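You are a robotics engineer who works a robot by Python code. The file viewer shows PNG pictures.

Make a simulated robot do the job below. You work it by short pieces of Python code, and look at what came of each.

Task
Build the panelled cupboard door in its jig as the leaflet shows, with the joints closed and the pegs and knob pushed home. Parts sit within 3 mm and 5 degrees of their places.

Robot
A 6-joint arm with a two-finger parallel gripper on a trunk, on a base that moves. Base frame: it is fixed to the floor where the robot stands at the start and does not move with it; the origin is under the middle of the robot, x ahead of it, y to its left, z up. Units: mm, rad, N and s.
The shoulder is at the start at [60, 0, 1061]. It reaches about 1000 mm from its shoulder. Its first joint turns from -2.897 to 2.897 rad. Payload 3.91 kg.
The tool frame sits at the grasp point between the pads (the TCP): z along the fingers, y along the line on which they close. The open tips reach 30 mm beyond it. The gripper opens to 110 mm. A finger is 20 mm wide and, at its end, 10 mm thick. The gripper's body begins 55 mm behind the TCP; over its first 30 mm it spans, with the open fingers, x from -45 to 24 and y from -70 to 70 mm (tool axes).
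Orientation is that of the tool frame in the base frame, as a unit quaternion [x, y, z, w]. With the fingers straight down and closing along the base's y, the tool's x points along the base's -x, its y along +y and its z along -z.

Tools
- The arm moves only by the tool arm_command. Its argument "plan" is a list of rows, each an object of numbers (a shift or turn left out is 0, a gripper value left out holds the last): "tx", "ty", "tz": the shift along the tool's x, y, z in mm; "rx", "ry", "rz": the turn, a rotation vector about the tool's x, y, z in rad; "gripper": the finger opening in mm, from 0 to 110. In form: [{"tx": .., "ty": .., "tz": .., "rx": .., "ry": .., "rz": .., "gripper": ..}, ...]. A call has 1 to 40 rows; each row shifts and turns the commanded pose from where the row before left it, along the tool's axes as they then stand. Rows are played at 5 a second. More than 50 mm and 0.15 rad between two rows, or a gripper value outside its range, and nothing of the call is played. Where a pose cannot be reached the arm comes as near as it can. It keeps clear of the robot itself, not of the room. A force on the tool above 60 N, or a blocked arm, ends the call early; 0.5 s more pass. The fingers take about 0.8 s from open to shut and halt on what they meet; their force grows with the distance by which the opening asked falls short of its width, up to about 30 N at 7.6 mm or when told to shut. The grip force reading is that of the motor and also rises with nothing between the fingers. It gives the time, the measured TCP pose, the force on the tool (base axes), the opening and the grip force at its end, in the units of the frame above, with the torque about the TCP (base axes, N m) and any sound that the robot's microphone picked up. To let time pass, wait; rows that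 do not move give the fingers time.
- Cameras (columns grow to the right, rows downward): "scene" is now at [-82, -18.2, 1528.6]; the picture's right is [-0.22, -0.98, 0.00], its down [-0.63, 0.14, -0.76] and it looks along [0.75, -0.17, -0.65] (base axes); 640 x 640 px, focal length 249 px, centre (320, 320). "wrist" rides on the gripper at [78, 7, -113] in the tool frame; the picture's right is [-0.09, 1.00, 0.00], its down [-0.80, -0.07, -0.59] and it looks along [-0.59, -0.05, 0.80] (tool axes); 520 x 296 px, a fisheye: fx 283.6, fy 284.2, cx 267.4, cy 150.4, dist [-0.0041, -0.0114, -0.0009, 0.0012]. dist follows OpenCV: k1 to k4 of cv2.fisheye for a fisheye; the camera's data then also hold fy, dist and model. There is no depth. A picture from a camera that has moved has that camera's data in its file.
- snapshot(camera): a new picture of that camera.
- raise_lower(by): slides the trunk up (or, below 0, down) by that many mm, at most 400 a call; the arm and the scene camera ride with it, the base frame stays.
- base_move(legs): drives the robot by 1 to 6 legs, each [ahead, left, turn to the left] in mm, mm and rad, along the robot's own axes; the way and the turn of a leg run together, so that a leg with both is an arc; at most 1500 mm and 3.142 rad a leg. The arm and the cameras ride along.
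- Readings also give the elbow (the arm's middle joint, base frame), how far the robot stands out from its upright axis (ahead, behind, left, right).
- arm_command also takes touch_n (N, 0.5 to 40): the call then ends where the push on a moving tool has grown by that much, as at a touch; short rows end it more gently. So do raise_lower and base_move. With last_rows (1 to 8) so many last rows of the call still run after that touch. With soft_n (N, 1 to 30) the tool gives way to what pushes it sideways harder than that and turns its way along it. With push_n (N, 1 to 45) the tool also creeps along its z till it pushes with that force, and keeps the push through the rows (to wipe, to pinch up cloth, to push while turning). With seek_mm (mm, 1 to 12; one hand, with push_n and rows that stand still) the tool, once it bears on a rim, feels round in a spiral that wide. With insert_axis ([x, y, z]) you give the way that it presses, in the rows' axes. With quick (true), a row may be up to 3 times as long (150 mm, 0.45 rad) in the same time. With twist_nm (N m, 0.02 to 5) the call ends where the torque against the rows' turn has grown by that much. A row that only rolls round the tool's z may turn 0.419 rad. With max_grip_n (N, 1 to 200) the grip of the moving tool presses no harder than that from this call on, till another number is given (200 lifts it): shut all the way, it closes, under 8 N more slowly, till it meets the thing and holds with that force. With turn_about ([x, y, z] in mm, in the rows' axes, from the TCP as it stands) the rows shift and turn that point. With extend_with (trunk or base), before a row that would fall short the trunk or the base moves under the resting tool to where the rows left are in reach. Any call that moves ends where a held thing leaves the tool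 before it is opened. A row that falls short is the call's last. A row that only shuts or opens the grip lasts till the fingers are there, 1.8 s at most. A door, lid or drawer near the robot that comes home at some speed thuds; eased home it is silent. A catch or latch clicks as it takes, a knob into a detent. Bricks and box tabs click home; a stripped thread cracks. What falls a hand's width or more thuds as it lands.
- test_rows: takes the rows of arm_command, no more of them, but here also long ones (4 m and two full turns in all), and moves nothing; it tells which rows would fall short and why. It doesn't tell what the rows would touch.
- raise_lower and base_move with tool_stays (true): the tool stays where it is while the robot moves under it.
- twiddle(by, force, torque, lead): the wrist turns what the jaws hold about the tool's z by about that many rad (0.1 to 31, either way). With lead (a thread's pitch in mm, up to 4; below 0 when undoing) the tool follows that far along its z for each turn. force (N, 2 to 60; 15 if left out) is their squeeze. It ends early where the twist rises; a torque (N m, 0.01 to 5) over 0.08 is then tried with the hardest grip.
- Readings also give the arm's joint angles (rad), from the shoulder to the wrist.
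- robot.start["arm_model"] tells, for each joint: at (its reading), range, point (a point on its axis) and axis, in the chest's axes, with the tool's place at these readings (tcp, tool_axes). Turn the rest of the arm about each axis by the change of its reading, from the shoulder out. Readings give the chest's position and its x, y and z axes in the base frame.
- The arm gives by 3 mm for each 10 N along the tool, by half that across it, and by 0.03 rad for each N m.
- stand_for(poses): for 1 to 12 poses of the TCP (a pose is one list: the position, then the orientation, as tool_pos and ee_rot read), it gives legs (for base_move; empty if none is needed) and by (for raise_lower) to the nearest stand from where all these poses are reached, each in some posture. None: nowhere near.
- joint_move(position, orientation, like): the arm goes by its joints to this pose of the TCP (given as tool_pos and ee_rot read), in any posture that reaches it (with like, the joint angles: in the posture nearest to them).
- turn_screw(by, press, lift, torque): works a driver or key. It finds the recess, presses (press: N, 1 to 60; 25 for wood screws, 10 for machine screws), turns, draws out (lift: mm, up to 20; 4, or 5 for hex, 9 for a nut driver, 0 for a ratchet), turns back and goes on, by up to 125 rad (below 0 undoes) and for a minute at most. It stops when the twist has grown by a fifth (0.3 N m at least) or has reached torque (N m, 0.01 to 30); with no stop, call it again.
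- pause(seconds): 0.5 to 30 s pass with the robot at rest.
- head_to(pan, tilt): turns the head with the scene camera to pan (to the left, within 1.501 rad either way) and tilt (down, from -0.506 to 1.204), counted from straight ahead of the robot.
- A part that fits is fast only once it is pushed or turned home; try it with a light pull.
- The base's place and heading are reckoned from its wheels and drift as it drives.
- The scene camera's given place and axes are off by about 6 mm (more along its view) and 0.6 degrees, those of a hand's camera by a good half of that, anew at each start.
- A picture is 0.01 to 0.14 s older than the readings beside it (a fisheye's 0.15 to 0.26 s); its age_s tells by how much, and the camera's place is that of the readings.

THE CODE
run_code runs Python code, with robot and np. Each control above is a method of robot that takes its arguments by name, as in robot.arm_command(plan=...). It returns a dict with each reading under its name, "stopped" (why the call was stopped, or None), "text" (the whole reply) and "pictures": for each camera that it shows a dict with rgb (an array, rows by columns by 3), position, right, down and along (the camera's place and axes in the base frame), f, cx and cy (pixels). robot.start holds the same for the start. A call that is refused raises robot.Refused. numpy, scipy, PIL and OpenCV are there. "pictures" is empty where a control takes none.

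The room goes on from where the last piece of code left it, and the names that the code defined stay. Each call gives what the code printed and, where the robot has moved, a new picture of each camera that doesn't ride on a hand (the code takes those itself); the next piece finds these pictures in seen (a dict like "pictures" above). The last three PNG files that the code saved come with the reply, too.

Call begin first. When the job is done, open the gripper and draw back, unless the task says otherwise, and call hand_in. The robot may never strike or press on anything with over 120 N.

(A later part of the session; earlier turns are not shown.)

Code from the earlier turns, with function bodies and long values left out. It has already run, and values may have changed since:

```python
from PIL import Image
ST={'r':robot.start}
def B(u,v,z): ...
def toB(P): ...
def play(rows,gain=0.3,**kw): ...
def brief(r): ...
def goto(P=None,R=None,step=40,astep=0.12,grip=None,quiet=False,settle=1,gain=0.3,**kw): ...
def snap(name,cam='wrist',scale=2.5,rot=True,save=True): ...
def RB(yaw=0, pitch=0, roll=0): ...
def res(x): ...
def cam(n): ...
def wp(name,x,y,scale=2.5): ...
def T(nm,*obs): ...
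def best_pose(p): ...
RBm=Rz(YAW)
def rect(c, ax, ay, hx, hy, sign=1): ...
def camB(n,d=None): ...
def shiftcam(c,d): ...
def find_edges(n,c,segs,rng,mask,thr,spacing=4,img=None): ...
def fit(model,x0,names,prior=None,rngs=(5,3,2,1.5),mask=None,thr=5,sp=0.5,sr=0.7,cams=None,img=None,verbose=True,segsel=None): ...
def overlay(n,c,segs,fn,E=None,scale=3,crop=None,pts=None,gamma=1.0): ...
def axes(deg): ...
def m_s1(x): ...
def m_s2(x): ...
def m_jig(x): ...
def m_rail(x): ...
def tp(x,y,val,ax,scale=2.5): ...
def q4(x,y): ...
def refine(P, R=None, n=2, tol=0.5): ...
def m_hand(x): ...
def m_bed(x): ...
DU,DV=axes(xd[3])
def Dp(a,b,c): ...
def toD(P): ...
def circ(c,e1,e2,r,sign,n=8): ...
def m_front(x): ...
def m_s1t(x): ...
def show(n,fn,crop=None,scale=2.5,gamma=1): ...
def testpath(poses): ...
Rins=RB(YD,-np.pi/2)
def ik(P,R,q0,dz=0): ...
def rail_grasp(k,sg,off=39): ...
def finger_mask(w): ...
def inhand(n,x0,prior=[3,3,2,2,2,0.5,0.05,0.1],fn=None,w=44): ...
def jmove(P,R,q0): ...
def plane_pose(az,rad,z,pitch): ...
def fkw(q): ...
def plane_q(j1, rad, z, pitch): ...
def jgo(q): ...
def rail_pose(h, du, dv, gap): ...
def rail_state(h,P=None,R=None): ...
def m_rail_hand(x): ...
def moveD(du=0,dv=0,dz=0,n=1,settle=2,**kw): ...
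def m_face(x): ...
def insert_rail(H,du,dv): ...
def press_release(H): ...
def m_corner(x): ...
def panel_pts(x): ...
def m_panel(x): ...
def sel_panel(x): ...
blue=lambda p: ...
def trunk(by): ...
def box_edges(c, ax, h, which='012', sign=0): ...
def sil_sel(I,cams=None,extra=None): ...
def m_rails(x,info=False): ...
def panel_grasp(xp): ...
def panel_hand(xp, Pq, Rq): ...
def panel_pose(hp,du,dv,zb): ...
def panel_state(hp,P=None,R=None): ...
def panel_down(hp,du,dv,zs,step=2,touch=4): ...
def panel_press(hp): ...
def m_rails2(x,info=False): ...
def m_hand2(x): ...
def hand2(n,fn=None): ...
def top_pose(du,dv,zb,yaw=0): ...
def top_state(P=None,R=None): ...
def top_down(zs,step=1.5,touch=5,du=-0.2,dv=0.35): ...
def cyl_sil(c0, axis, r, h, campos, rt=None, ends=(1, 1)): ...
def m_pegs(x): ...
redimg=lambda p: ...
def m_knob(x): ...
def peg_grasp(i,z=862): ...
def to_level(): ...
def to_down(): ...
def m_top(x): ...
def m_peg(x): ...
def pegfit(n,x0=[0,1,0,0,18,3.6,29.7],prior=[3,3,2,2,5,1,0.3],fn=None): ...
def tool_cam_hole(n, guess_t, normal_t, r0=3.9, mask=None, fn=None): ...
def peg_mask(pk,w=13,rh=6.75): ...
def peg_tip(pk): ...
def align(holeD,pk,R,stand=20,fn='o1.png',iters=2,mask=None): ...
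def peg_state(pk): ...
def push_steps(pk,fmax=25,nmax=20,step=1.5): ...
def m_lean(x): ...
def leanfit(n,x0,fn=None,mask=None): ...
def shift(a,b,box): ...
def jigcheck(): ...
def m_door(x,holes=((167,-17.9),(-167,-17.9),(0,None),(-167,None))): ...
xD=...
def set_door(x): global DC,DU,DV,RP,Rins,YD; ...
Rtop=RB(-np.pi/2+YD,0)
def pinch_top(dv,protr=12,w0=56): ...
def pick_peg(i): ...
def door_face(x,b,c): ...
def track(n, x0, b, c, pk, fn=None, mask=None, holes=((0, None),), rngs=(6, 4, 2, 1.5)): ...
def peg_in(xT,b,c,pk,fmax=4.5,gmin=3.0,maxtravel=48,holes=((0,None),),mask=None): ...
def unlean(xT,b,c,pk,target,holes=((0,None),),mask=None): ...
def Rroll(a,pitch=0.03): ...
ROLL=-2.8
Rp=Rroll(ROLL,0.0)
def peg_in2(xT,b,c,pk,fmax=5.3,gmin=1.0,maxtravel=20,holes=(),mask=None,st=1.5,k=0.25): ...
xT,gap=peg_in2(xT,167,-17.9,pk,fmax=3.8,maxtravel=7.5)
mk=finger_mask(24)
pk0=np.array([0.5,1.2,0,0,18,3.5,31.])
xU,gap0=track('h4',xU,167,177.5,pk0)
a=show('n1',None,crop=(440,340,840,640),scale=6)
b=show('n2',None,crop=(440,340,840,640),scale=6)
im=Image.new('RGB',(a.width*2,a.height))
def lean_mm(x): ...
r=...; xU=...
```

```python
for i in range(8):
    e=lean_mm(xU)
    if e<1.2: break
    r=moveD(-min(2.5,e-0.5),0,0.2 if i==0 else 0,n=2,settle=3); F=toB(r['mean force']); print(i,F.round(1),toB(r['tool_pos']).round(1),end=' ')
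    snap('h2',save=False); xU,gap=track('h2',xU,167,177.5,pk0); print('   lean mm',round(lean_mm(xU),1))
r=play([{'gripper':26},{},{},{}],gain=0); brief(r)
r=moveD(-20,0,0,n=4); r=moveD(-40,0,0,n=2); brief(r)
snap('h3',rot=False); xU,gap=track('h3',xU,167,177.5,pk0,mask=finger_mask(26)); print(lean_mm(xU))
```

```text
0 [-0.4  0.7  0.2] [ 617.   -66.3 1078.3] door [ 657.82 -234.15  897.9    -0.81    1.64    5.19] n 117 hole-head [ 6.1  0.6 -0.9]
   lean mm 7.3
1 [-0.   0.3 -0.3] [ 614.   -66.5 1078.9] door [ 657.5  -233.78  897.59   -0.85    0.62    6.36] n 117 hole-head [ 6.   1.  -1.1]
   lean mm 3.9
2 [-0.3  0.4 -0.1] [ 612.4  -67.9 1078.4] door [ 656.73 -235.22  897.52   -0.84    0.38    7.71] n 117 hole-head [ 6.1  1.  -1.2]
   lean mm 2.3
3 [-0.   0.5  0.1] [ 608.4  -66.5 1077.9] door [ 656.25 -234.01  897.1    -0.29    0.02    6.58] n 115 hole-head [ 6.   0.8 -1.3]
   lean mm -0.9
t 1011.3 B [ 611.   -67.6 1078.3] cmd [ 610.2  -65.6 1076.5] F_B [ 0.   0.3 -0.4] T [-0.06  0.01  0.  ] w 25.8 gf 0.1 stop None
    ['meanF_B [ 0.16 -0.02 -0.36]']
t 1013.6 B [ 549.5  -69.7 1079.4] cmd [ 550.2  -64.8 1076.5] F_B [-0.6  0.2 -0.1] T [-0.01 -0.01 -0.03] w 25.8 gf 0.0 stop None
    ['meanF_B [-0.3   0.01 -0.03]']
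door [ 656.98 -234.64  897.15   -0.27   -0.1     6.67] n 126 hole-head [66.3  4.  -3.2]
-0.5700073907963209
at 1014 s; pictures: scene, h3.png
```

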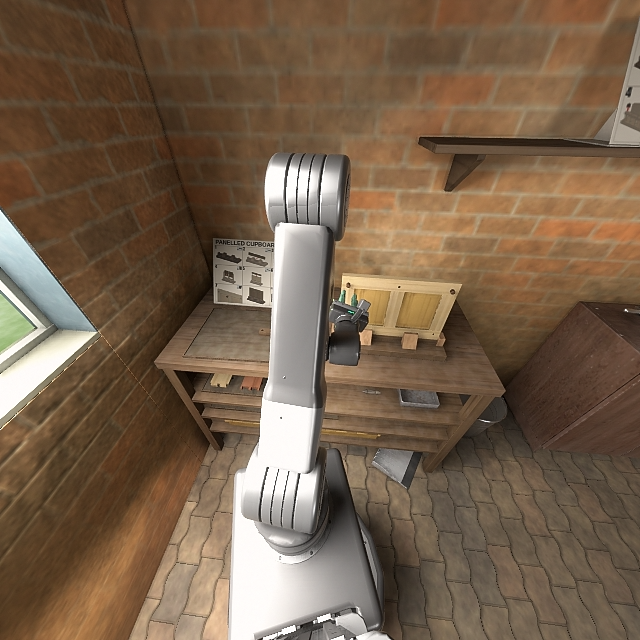

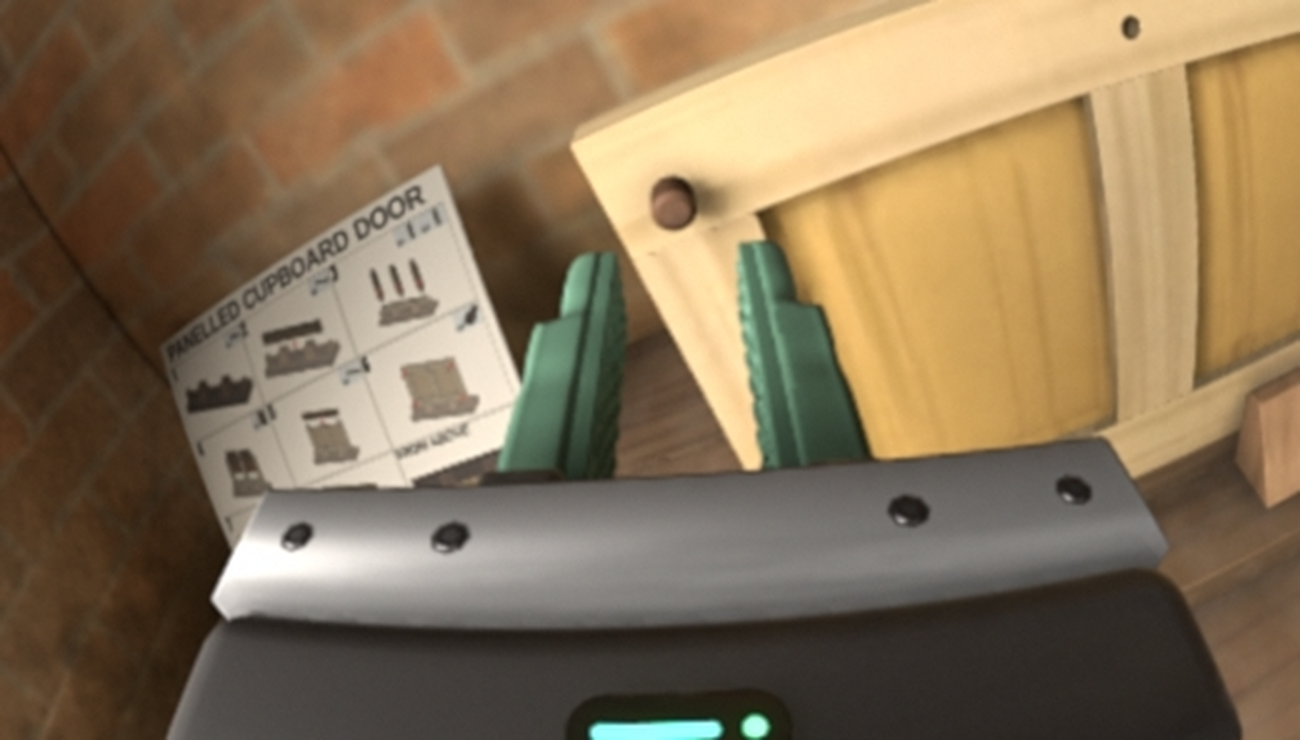

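```python
r=goto(RBm@Dp(-130,190,230),Rp,quiet=True)
r=play([{'rz':-ROLL/14} for _ in range(14)]+[{}],gain=0); brief(r); print(r['joint angles'])
to_down()
print(toB(Rtop[:,0]),toB(Rtop[:,1]))
testpath([(RBm@Dp(-21,190,275),Rtop),(RBm@Dp(-7,167,244),Rtop),(RBm@Dp(-7,167,199),Rtop)])
```

```text
t 1018.5 B [ 528.9  -43.  1132. ] cmd [ 528.7  -43.4 1131.4] F_B [ 0.1  0.6 -0.4] T [-0.    0.01 -0.01] w 25.8 gf 0.1 stop None
[0.3, 0.44, 0.0, 2.201, 0.035, -1.075, -0.016]
[ 539.6  -36.6 1190.5] [0.3, 0.178, 0.0, 2.049, 0.0, -0.436, 0.0] None
[ 539.3  -37.2 1190.2] [0.304, 0.157, 0.0, 1.693, 0.007, 0.593, -0.005] None
[ 540.4  -37.1 1189.4] [0.302, 0.367, 0.0, 1.307, 0.003, 1.365, 0.0] None
[0.013 1.    0.   ] [ 1.    -0.013  0.   ]
6 every row is in reach
at 1025 s; pictures: scene
```

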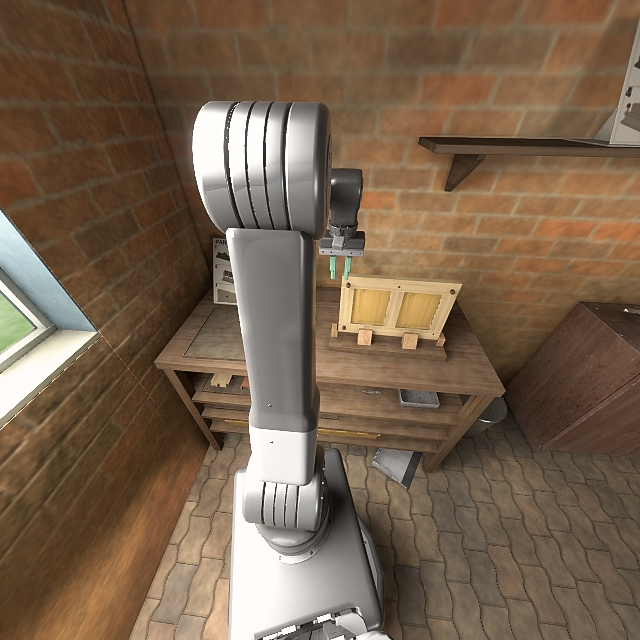

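```python
r=goto(RBm@Dp(-21,190,280),Rtop,grip=110,quiet=True)
r=goto(RBm@Dp(-21,175,247),Rtop)
snap('e1',save=False)
r=pinch_top(167,protr=13,w0=60)
r=goto(RBm@Dp(-21,175,247),Rtop,grip=110,settle=3)
snap('e2')
a=show('e1',None,crop=(500,380,740,620),scale=10,gamma=0.7);b=show('e2',None,crop=(500,380,740,620),scale=10,gamma=0.7)
im=Image.new('RGB',(a.width*2,a.height)); im.paste(a,(0,0)); im.paste(b,(a.width,0)); im.save('o1.png')
```

```text
t 1029.8 B [ 637.3  -57.2 1147.6] cmd [ 637.3  -58.2 1147.4] F_B [0.9 0.9 0.3] T [0.02 0.01 0.03] w 109.6 gf 0.0 stop None
err B [ 0.04 -0.33  0.33] rot mrad [ 3.2 -2.4 -1.2]
t 1034.7 B [ 651.7  -67.1 1098.3] cmd [ 651.   -66.9 1099. ] F_B [-1.1  0.2 -0.1] T [ 0.01  0.03 -0.03] w 59.8 gf 0.0 stop None
t 1042.4 B [ 652.9  -67.8 1098.7] cmd [ 651.   -66.9 1099. ] F_B [ 0.1 -0.2  1.1] T [ 0.01  0.01 -0.02] w 34.4 gf 29.8 stop None
    ['meanF_B [-0.26 -0.07  0.59]']
width 34.4
t 1047.5 B [ 639.1  -59.3 1147.8] cmd [ 637.9  -58.8 1147.5] F_B [-0.   0.4  0.3] T [ 0.02 -0.03 -0.01] w 109.6 gf 0.1 stop None
    ['meanF_B [-0.17  0.12 -0.36]']
at 1048 s; pictures: scene, e2.png, o1.png
```

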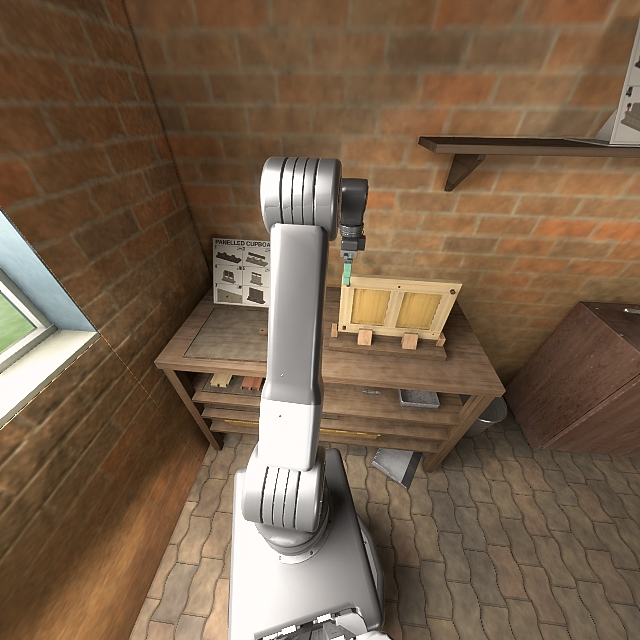

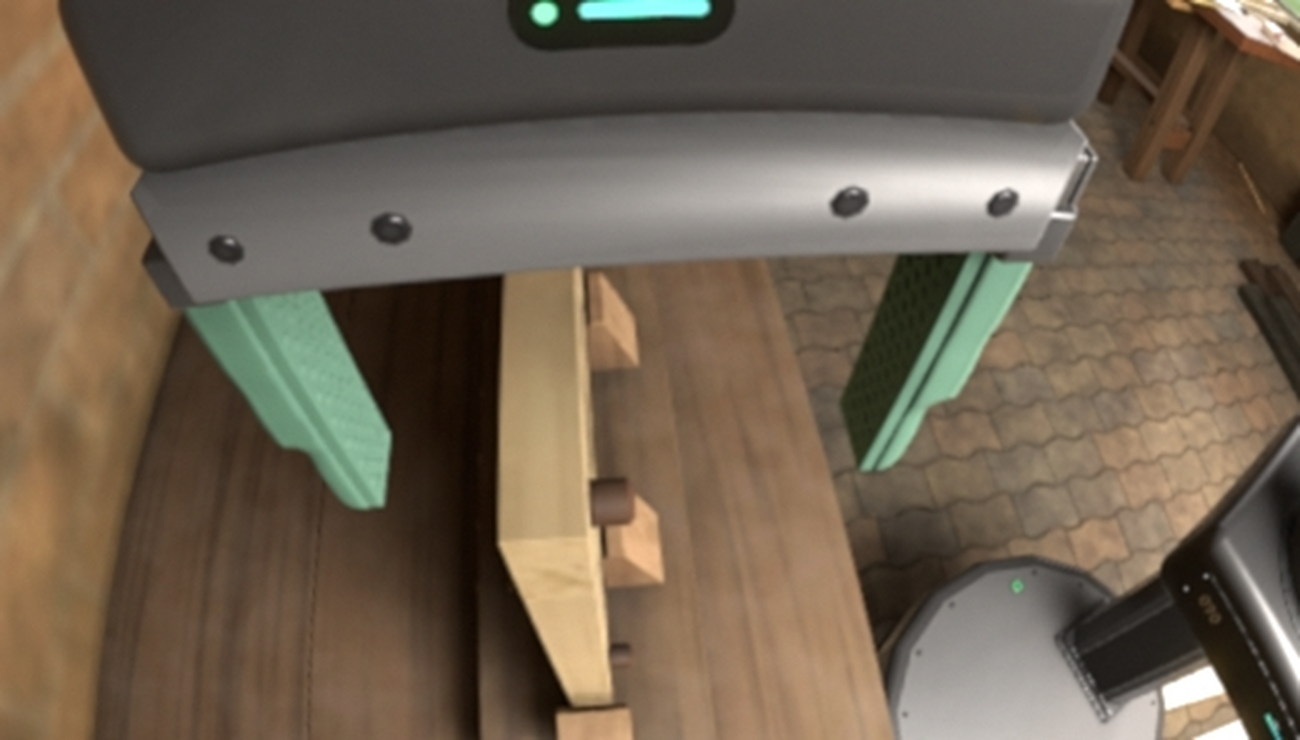

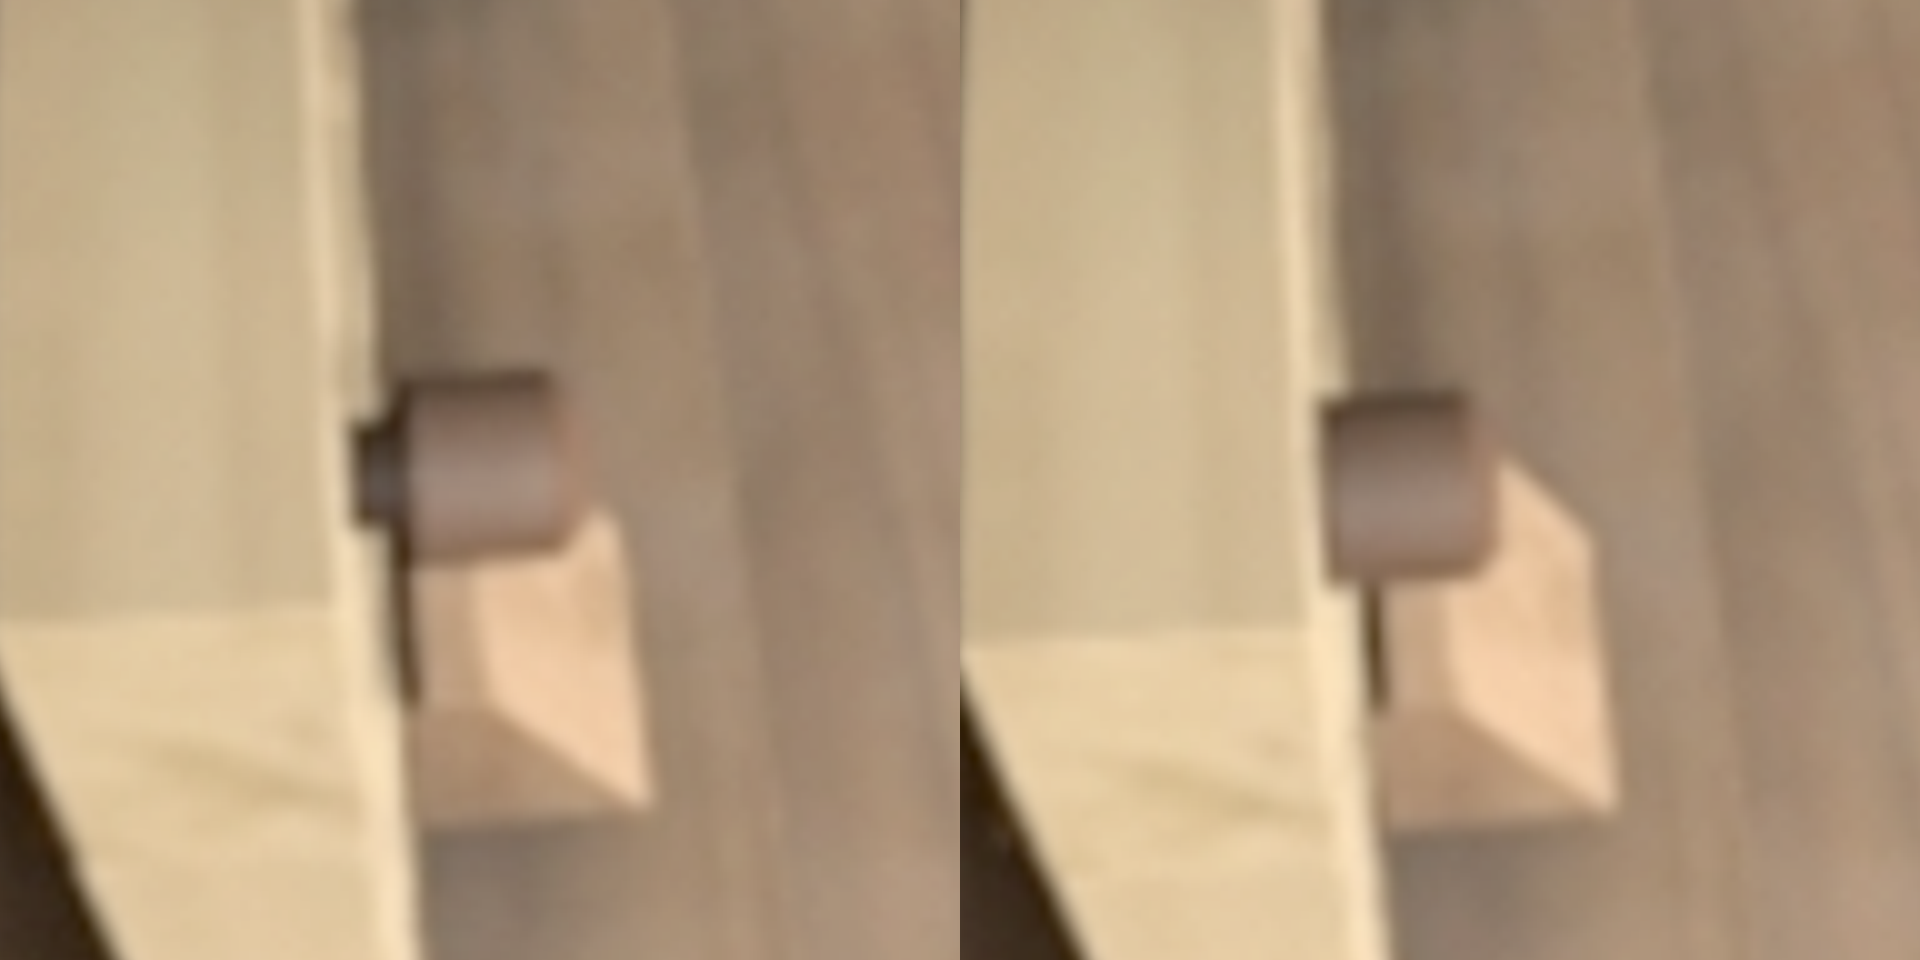

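```python
show('e2','o2.png',crop=(550,600,690,740),scale=18,gamma=0.7)
r=goto(RBm@Dp(-21,190,290),Rtop,quiet=True)
r=goto(B(560,40,1190),RB(-0.8),quiet=True)
z0=pick_peg(3)
snap('y4')
pk=pegfit('y4',x0=[0.7,1.2,0,0,18,3.55,z0],prior=[3,3,0.5,0.5,0.3,1,0.3])
brief(ST['r'])
```

```text
err B [-0.28 -0.47 -0.42] rot mrad [ 0.7 -3.9  1.4]
t 1058.6 B [649.2 145.3 859.2] cmd [649.3 145.7 859.9] F_B [ 0.4 -0.4  0.1] T [-0.02  0.   -0.02] w 23.4 gf 0.2 stop None
    ['meanF_B [0.15 0.38 0.03]']
t 1060.4 B [649.5 145.4 859.5] cmd [649.4 145.6 859.8] F_B [-0.3 -0.2 -0.1] T [0.01 0.03 0.02] w 12.2 gf 30.1 stop None
    ['meanF_B [ 0.19 -0.01 -0.1 ]']
grasp [649.294 145.617 859.35 ] z0 28.75005139996847
t 1063.1 B [648.5 144.2 891. ] cmd [649.1 145.2 890.1] F_B [ 0.3  0.4 -0.1] T [ 0.01  0.01 -0.03] w 12.2 gf 29.9 stop None
    ['meanF_B [0.35 0.05 0.46]']
x [ 0.12  1.12 -0.1  -0.19 17.94  3.84 28.75] 
sd [0.22 0.11 0.44 0.35 0.28 0.16 0.3 ] n 41 med 0.18 D [0. 0. 0. 0. 0. 0.]
t 1066.8 B [ 539.9  100.2 1189.1] cmd [ 540.   100.1 1189.9] F_B [ 0.3 -0.3  0. ] T [0.03 0.03 0.01] w 12.2 gf 29.6 stop None
    ['meanF_B [-0.37  0.26 -0.14]']
at 1067 s; pictures: scene, o2.png, y4.png
```

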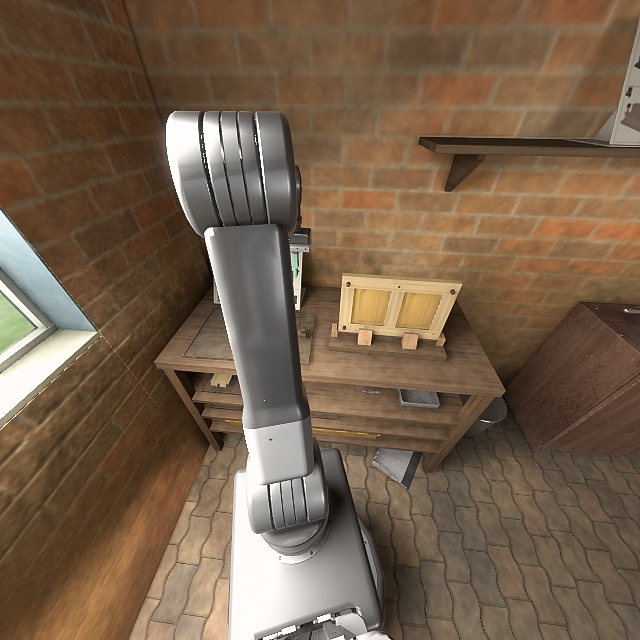

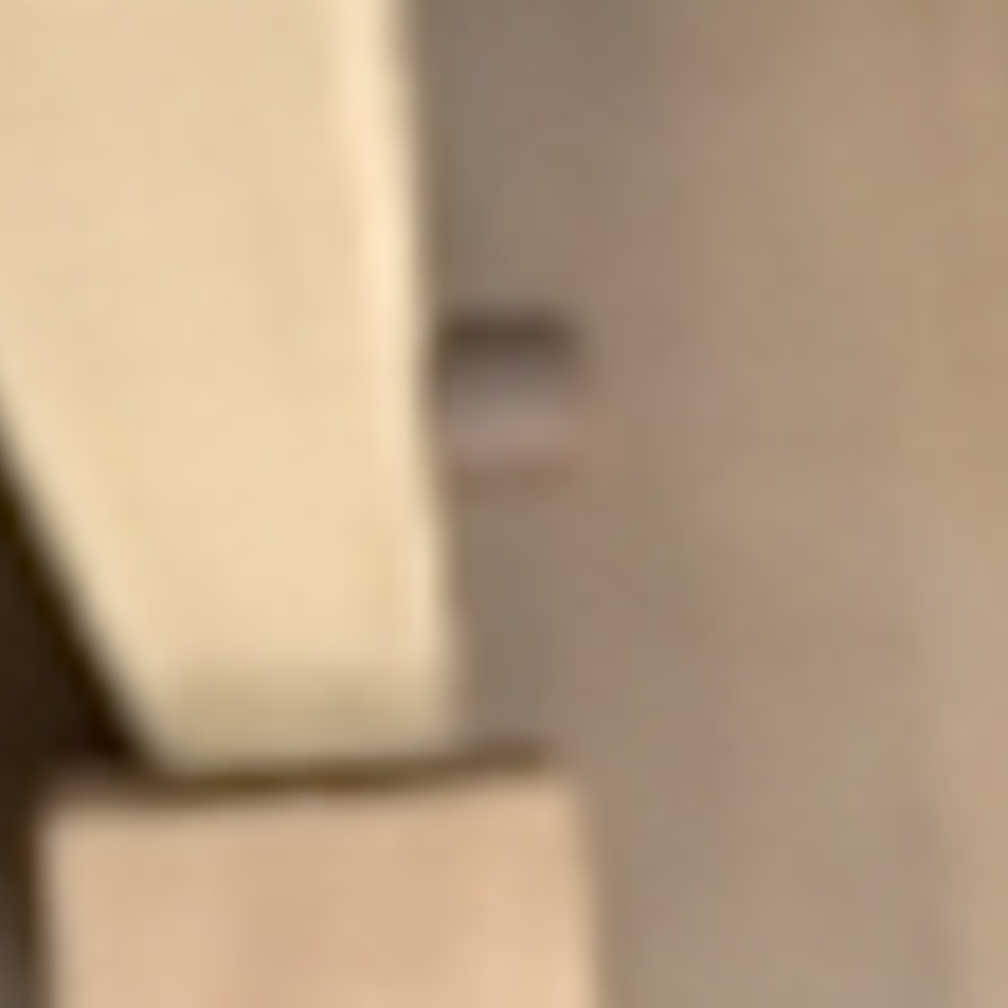

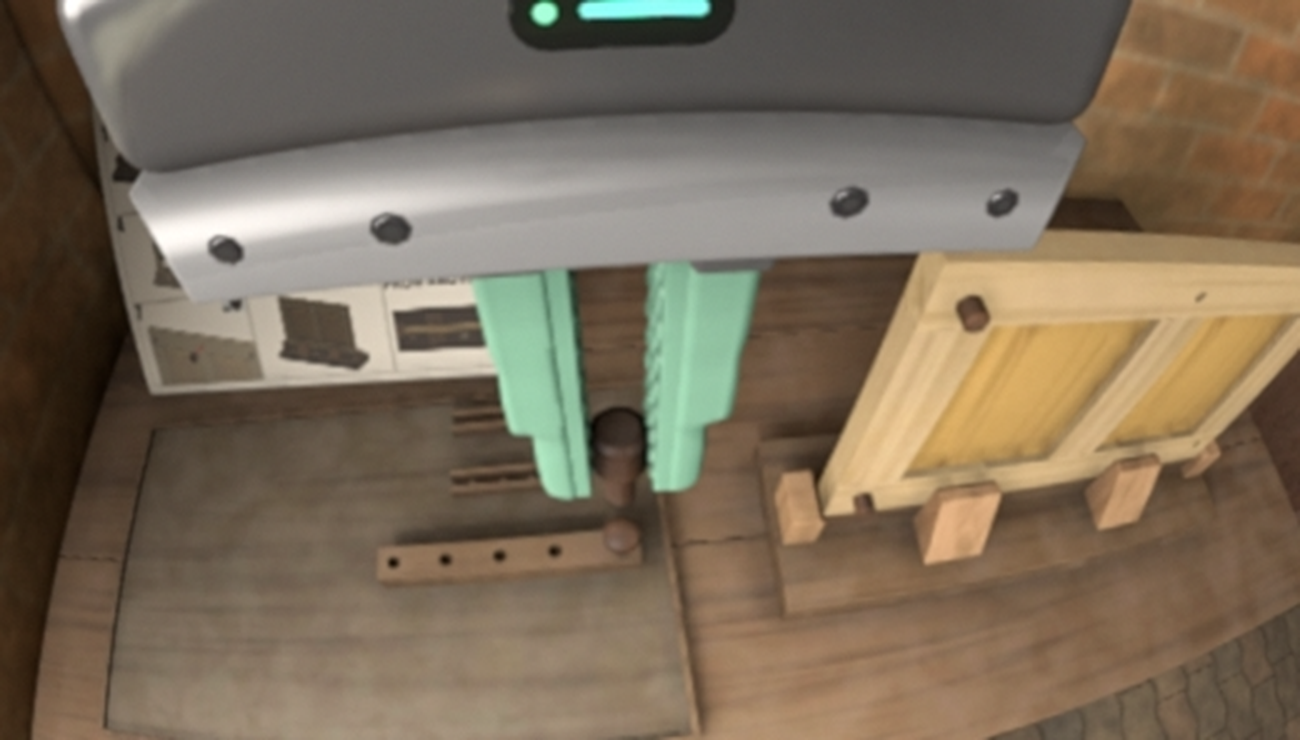

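```python
to_level()
r=goto(RBm@Dp(-130,190,230),Rins,quiet=True)
r=play([{'rz':-2.8/14} for _ in range(14)]+[{}],gain=0); brief(r); print(r['joint angles'])
Rp2=Rroll(-3.08,0.0)
testpath([(RBm@Dp(-125,0,150),Rp),(RBm@Dp(-120,-167,80),Rp2),(RBm@Dp(-105,-167,-20),Rp2),(RBm@Dp(-38,-167,-20),Rp2)])
for du,dz in[(-120,80),(-105,-20),(-38,-20)]:
    print(ik(RBm@Dp(du,-167,dz),Rp2,[1.2,1.2,0,1.6,-0.9,-1.3,-2.7]))
```

```text
[ 538.   -37.1 1189.7] [0.3, 0.152, 0.0, 1.702, -0.007, 0.583, 0.007] None
[ 538.9  -35.9 1190.2] [0.3, 0.176, 0.0, 2.049, 0.003, -0.435, -0.003] None
[ 540.1  -35.5 1190.2] [0.297, 0.265, 0.0, 2.115, 0.005, -0.789, 0.0] None
t 1077.3 B [ 529.1  -42.6 1130.2] cmd [ 528.9  -42.2 1130.6] F_B [ 0.4  0.3 -0.7] T [ 0.03 -0.01  0.02] w 12.2 gf 30.0 stop None
[0.297, 0.442, 0.0, 2.201, 0.042, -1.068, -2.82]
5 every row is in reach
(array([ 1.234,  1.069,  0.   ,  1.673, -0.942, -1.327, -2.761]), np.True_)
(array([ 1.206,  1.296,  0.   ,  1.556, -0.895, -1.386, -2.856]), np.True_)
(array([ 1.105,  1.328,  0.   ,  1.408, -0.815, -1.284, -2.789]), np.True_)
at 1077 s; pictures: scene
```

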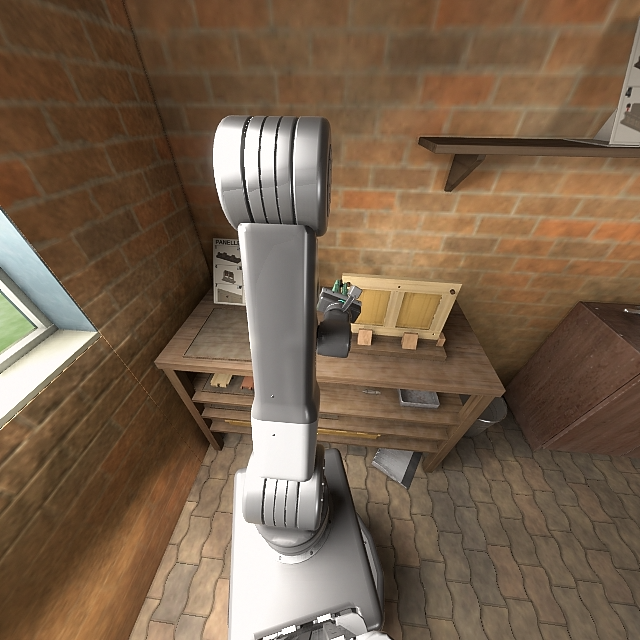

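```python
r=goto(RBm@Dp(-125,0,150),Rp,quiet=True)
r=goto(RBm@Dp(-120,-167,60),Rp2)
r=goto(RBm@Dp(-100,-167,-20),Rp2,step=10,touch_n=4,settle=2); print(r['joint angles'])
snap('h',rot=False)
pk2=pegfit('h',x0=pk,prior=[3,3,0.5,0.5,0.3,1,0.3])
pk=(pk+2*pk2)/3
xR,gap=track('h',xT,-167,-17.9,pk,fn='o2.png',holes=((-167,-17.9),))
print(door_face(xD,-167,-17.9),door_face(xR,-167,-17.9))
```

```text
t 1080.6 B [ 532.5 -399.3  957.8] cmd [ 533.6 -399.3  959.6] F_B [ 0.3 -0.2  0.3] T [-0.02  0.02  0.01] w 12.2 gf 29.9 stop None
t 1084.9 B [ 553.8 -398.1  881.4] cmd [ 554.  -399.2  880.6] F_B [-0.4  0.3 -0.2] T [-0.01 -0.01  0.  ] w 12.2 gf 29.8 stop None
    ['meanF_B [0.11 0.23 0.43]']
[1.194, 1.299, 0.0, 1.553, -0.883, -1.389, -2.859]
x [ 0.35  1.25 -0.46 -0.28 17.82  3.48 28.84] 
sd [0.22 0.1  0.42 0.33 0.28 0.13 0.3 ] n 48 med 0.2 D [0. 0. 0. 0. 0. 0.]
door [ 655.39 -235.41  898.68   -0.35   -0.79    2.95] n 57 hole-head [60.7 -3.2 -0.3]
[ 643.04  -401.346  881.837] [ 643.625 -402.965  880.286]
at 1085 s; pictures: scene, h.png, o2.png
```

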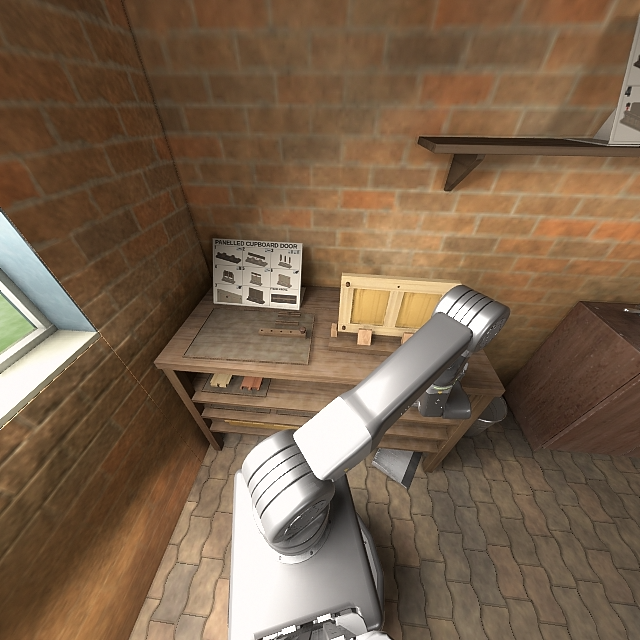

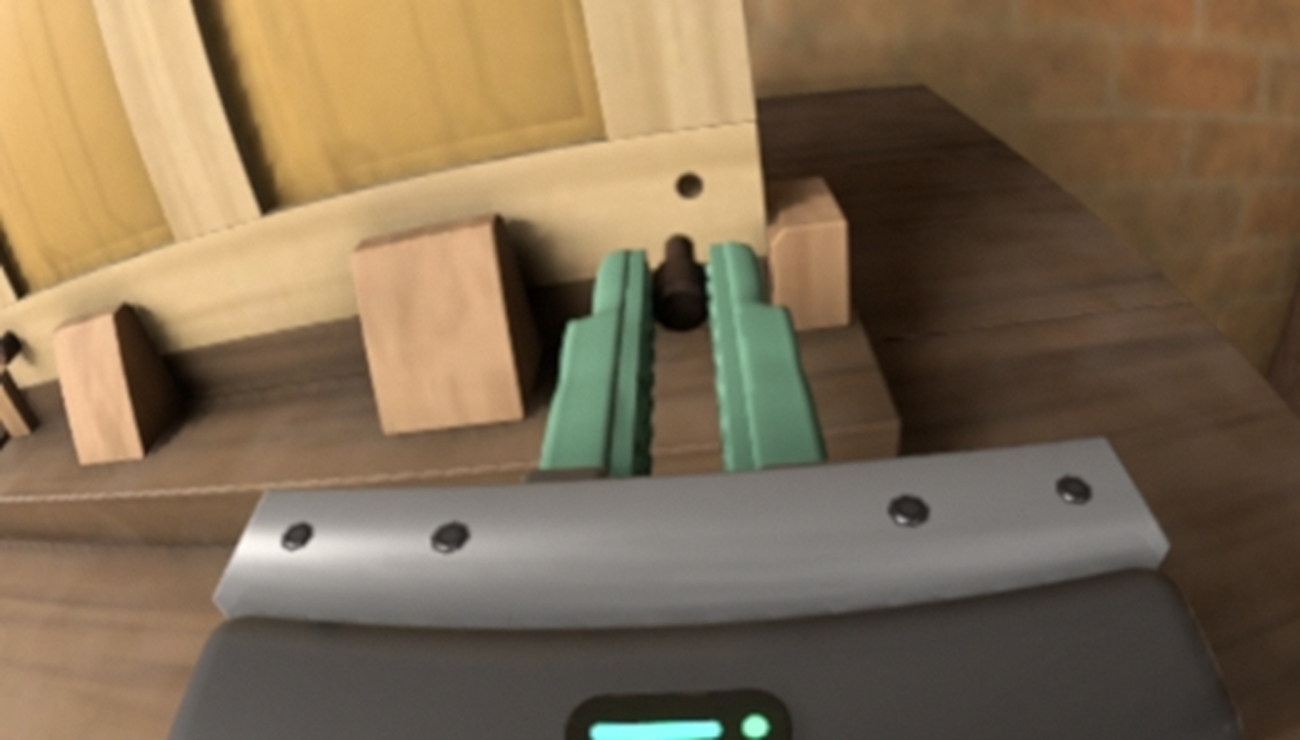

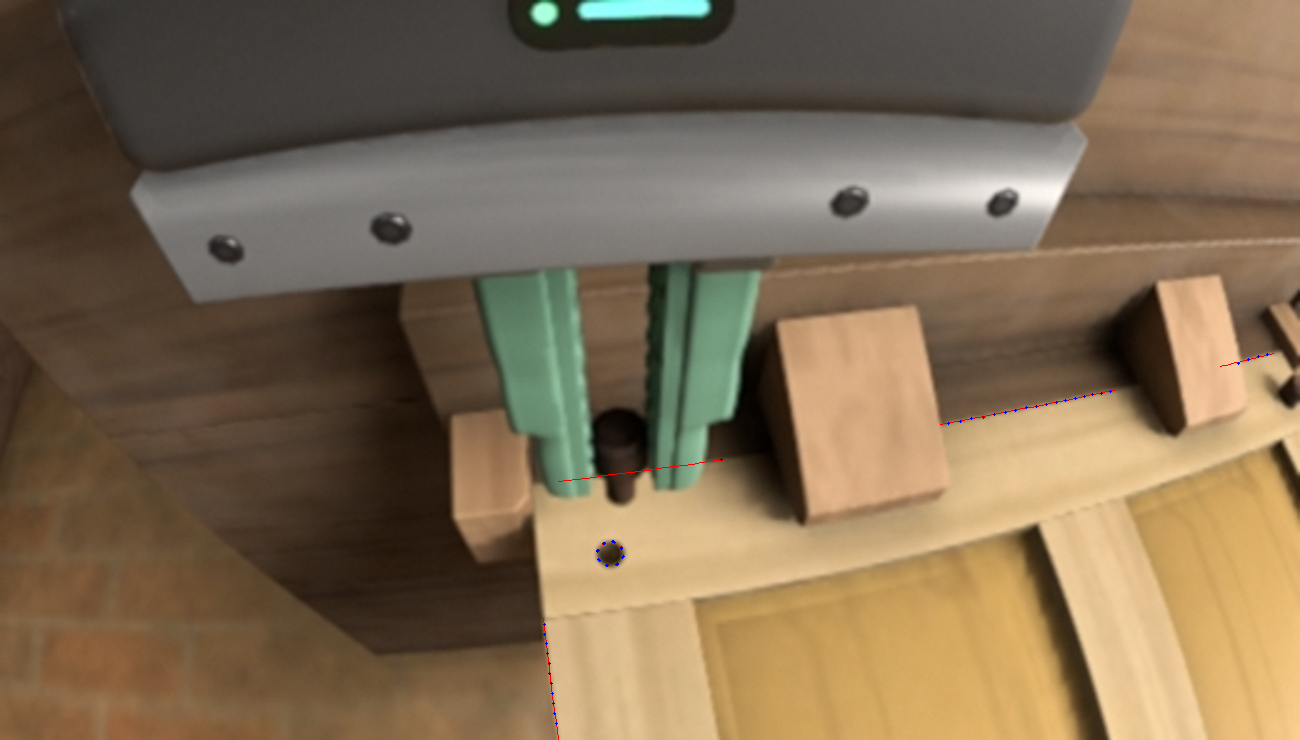

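```python
hD=toD(door_face(xR,-167,-17.9))+[-2.5,0,1.1]
dist=align(hD,pk,Rp2,stand=20,iters=3)
r=moveD(9,0,0,n=4); brief(r)
snap('h2',save=False); xR,gap=track('h2',xR,-167,-17.9,pk,holes=((-167,-17.9),))
show('h2','o2.png',crop=(440,340,800,640),scale=7)
```

```text
err B [-0.94  2.22 -0.49] rot mrad [ 1.2  2.  -2.7]
hole off [-0.64 -0.43  3.91] n 40
tip to face 20.7 lateral B [-0.02 -1.48 -0.26]
hole off [0.22 1.03 3.93] n 43
tip to face 21.4 lateral B [0.01 0.87 0.4 ]
hole off [ 0.05 -0.55  3.88] n 42
tip to face 21.1 lateral B [0.01 0.68 0.2 ]
t 1091.3 B [ 582.5 -401.6  880.9] cmd [ 582.9 -400.1  881.2] F_B [ 1.  -0.1  0.1] T [0.   0.   0.01] w 12.2 gf 29.7 stop None
    ['meanF_B [-0.12 -0.15  0.01]']
door [ 654.51 -235.44  899.     -0.57   -1.58    2.81] n 50 hole-head [31.1 -0.1 -0.5]
at 1092 s; pictures: scene, o1.png, o2.png
```

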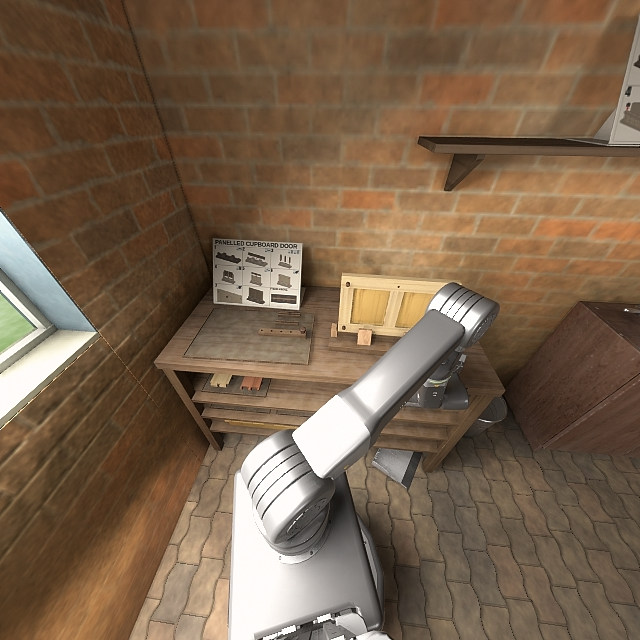

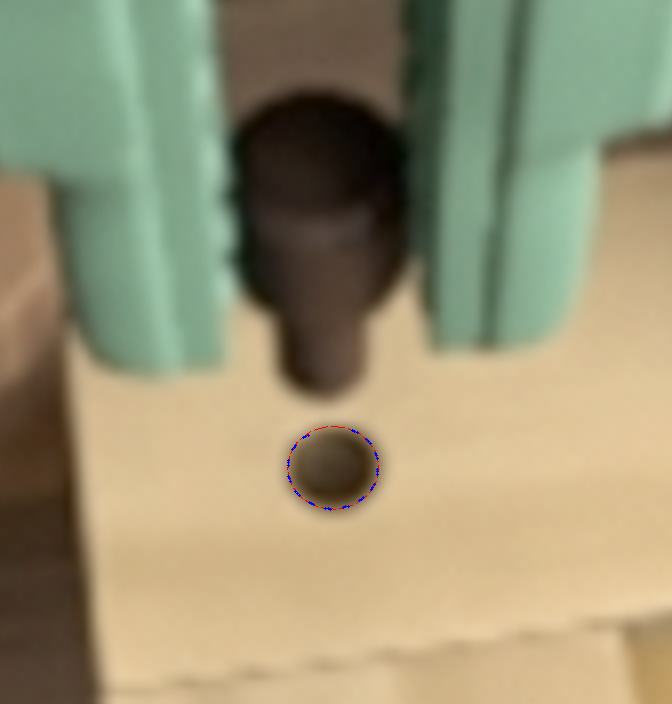

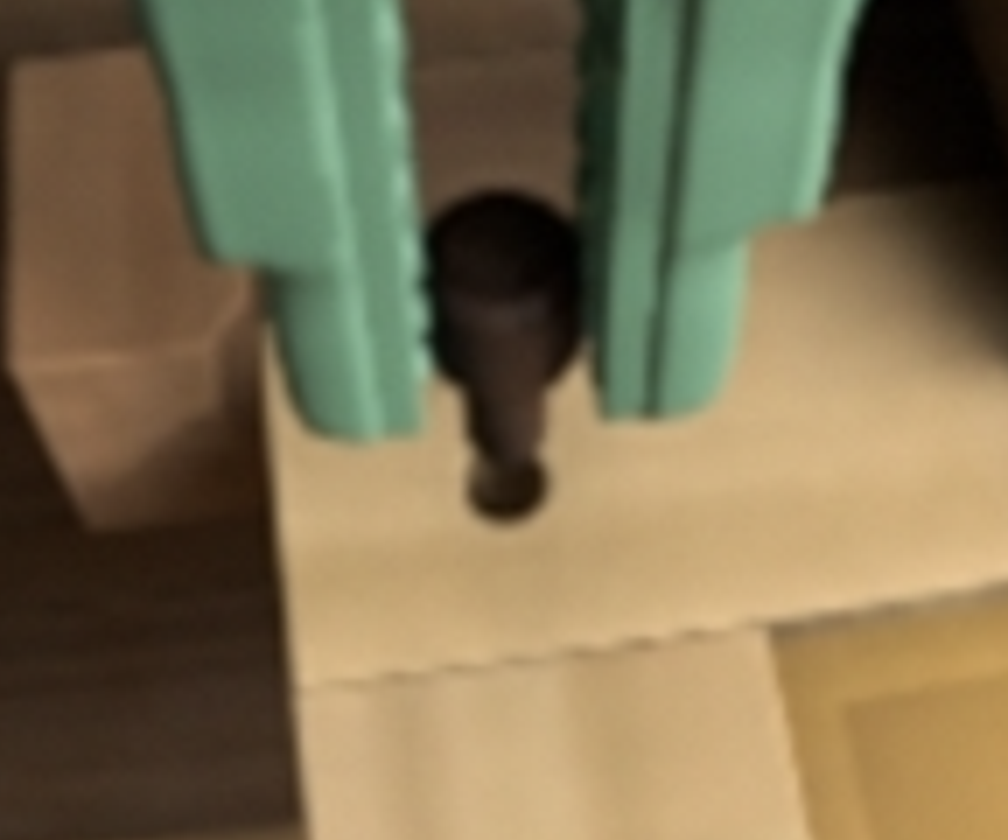

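```python
r=moveD(3,0.2,0.3,n=2); brief(r)
xR,gap=peg_in2(xR,-167,-17.9,pk,fmax=4.2,maxtravel=30,st=2)
snap('h3',rot=False)
```

```text
t 1092.7 B [ 585.  -401.4  884.3] cmd [ 585.9 -400.   881.5] F_B [-0.1  0.7  0.5] T [ 0.02 -0.03  0.01] w 12.2 gf 29.9 stop None
    ['meanF_B [ 0.08 -0.07  0.06]']
2 [-0.1  0.1  0.3] [ 589.  -401.6  881.6] door [ 655.09 -235.17  898.58   -0.65   -0.82    0.44] n 33 hole-head [25.7  0.7 -0.4]
4 [ 0.1 -0.2 -0. ] [ 591.1 -401.7  882. ] door [ 655.97 -235.21  898.33   -0.79   -0.2    -1.34] n 33 hole-head [23.3 -0.1 -0.6]
6 [-0.2  0.1 -0. ] [ 591.  -401.8  883.7] door [ 656.87 -235.57  898.36   -1.05   -0.07   -1.47] n 33 hole-head [22.1  0.2 -1.3]
8 [-0.1 -0.2 -0. ] [ 593.1 -401.3  883. ] door [ 656.95 -235.54  898.21   -1.02    0.2    -2.41] n 35 hole-head [20.6 -0.2 -1.2]
10 [ 0.1 -0.4 -0.3] [ 595.6 -402.5  881.9] door [ 656.93 -236.09  898.16   -1.12    0.39   -2.9 ] n 36 hole-head [18.4 -0.3 -0.9]
12 [ 0.2  0.  -0.2] [ 598.7 -402.9  881.9] door [ 657.09 -236.04  898.07   -1.01    0.59   -3.72] n 38 hole-head [16.   0.1 -1.2]
14 [0.  0.2 0.7] [ 600.9 -402.9  882.1] door [ 657.29 -235.53  897.97   -0.95    0.72   -4.22] n 38 hole-head [14.2  0.3 -0.9]
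16 [-0.1  0.1  0.2] [ 600.8 -401.8  882.4] door [ 657.13 -235.56  897.94   -1.03    0.73   -4.11] n 36 hole-head [12.5 -0.2 -1. ]
18 [-0.2  0.2 -0.2] [ 604.8 -402.6  882.5] door [ 657.23 -235.82  898.     -1.22    0.65   -3.54] n 38 hole-head [ 9.7  0.2 -0.6]
20 [ 0.1  0.1 -0.2] [ 606.2 -401.9  882.7] door [ 657.47 -235.5   898.01   -1.03    0.66   -3.89] n 37 hole-head [ 8.6 -0.3 -1.3]
22 [-0.3 -0.9  0. ] [ 609.4 -401.2  883.6] door [ 658.06 -235.57  898.02   -0.98    0.79   -4.44] n 37 hole-head [ 6.9 -0.4 -1.5]
24 [-0.3 -1.4  0.3] [ 609.8 -401.7  883. ] door [ 657.25 -236.06  898.06   -1.08    0.64   -3.82] n 38 hole-head [ 4.6 -0.4 -1.3]
26 [-0.5 -1.1 -0. ] [ 611.9 -402.3  881.6] door [ 657.43 -235.94  898.04   -0.99    0.71   -4.14] n 38 hole-head [ 2.6 -0.4 -0.7]
28 [-2.3  0.8  0.6] [ 613.5 -403.2  883.4] door [ 658.11 -235.85  898.05   -0.81    0.85   -4.92] n 38 hole-head [ 2.8  0.1 -1.1]
30 [-6.6  2.3 -0.1] [ 613.5 -403.4  883.3] door [ 658.46 -236.34  898.16   -0.78    0.81   -4.97] n 38 hole-head [ 3.2  0.2 -1.4]
at 1117 s; pictures: scene, h3.png
```

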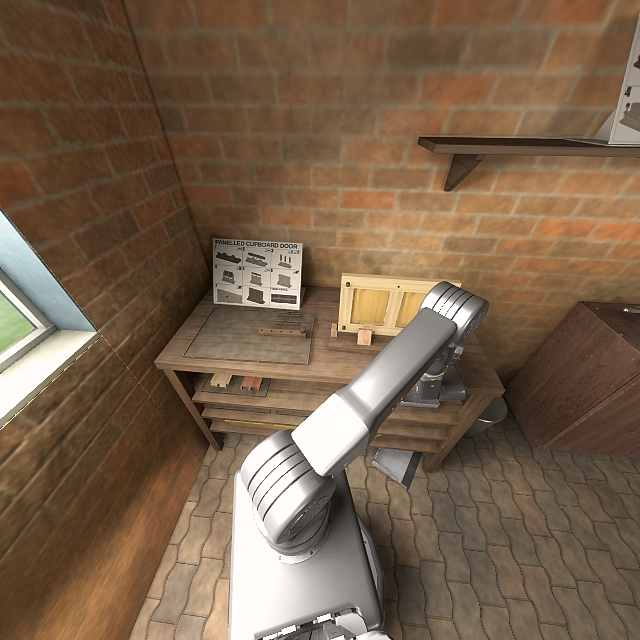

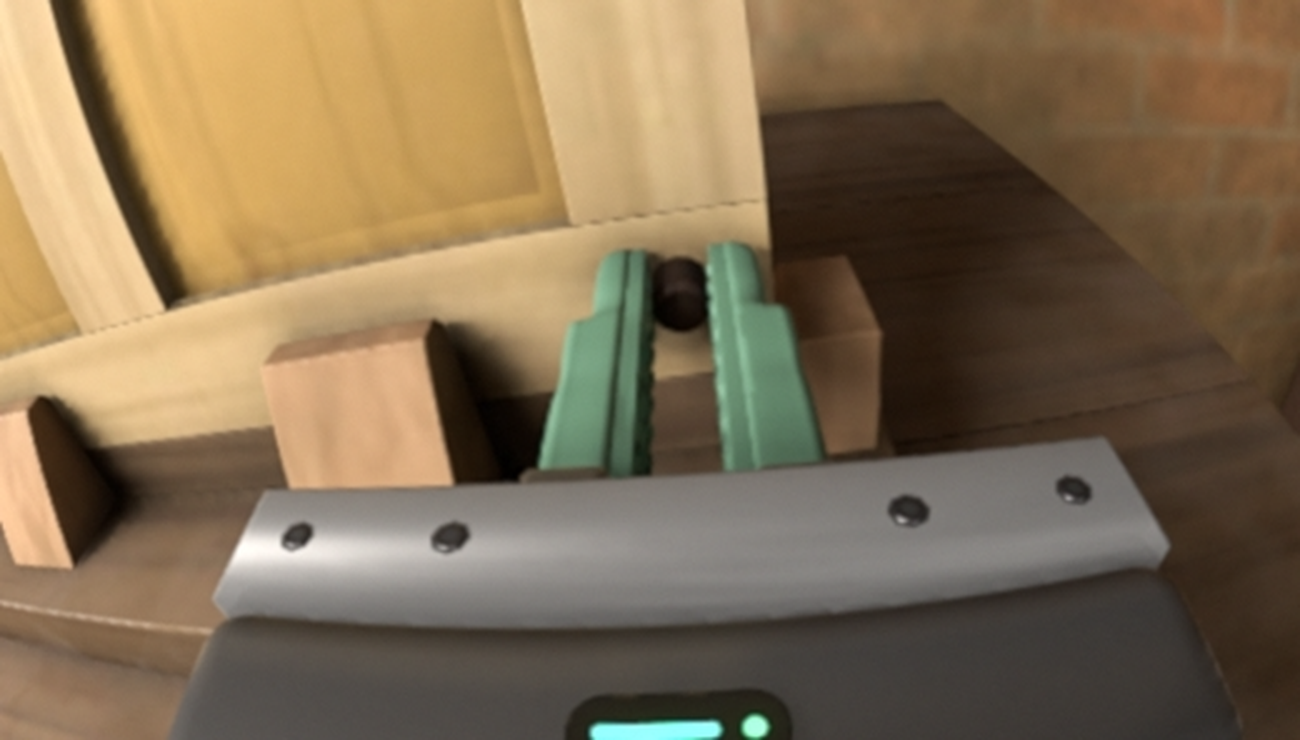

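```python
r=moveD(-1.2,0.3,0,n=1); brief(r)
r=play([{'gripper':19},{},{},{}],gain=0); brief(r)
r=moveD(-22,0,0,n=5); brief(r)
snap('h3',rot=False)
r=play([{'gripper':0},{},{},{}],gain=0); brief(r)
r=moveD(5,0,0,n=3); brief(r)
for i in range(8):
    r=moveD(1.2,0,0,n=2,settle=3); F=toB(r['mean force']); print(i,F.round(1),toB(r['tool_pos']).round(1))
    if -F[0]>3.5: break
r=moveD(-20,0,0,n=4); r=moveD(-35,0,10,n=2); r=play([{'gripper':60},{},{},{}],gain=0); brief(r)
snap('h4',rot=False)
```

```text
t 1118.0 B [ 613.5 -403.5  883.3] cmd [ 614.7 -400.7  881.5] F_B [-4.8  1.6 -0.2] T [0.   0.02 0.07] w 12.2 gf 30.2 stop None
    ['meanF_B [-4.37  2.07  0.34]']
t 1119.6 B [ 613.3 -402.8  882.3] cmd [ 614.7 -400.7  881.5] F_B [-0.2 -0.4 -0.5] T [0.03 0.01 0.01] w 18.5 gf 0.0 stop None
    ['meanF_B [-0.68 -0.23  0.21]']
t 1121.1 B [ 594.5 -402.9  882.1] cmd [ 592.7 -400.4  881.5] F_B [ 0.1 -0.7 -0.3] T [-0.01 -0.   -0.01] w 18.5 gf 0.2 stop None
    ['meanF_B [-0.2   0.1  -0.11]']
t 1123.0 B [ 594.2 -402.8  882.1] cmd [ 592.7 -400.4  881.5] F_B [-0.8  0.7  0.2] T [ 0.03 -0.02  0.03] w 0.0 gf 23.7 stop None
    ['meanF_B [-0.22  0.15 -0.14]']
t 1124.1 B [ 598.  -402.7  882.3] cmd [ 597.7 -400.5  881.5] F_B [-0.9  0.3  0.8] T [-0.02 -0.02 -0.02] w 0.0 gf 23.7 stop None
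    ['meanF_B [ 0.21 -0.08  0.33]']
0 [0.2 0.  0. ] [ 599.1 -402.9  883.4]
1 [-0.   0.1  0. ] [ 601.3 -401.2  881.6]
2 [-1.2  0.4 -0.2] [ 601.2 -402.3  883.8]
3 [-3.2 -1.1 -0.2] [ 601.2 -401.8  883.8]
4 [-8.   0.6  2.2] [ 601.3 -401.8  883.6]
t 1133.4 B [ 546.9 -401.2  893.9] cmd [ 548.7 -399.9  891.5] F_B [0.  0.9 0.2] T [-0.   -0.03  0.  ] w 60.1 gf 0.1 stop None
    ['meanF_B [0.   0.02 0.04]']
at 1134 s; pictures: scene, h3.png, h4.png
```

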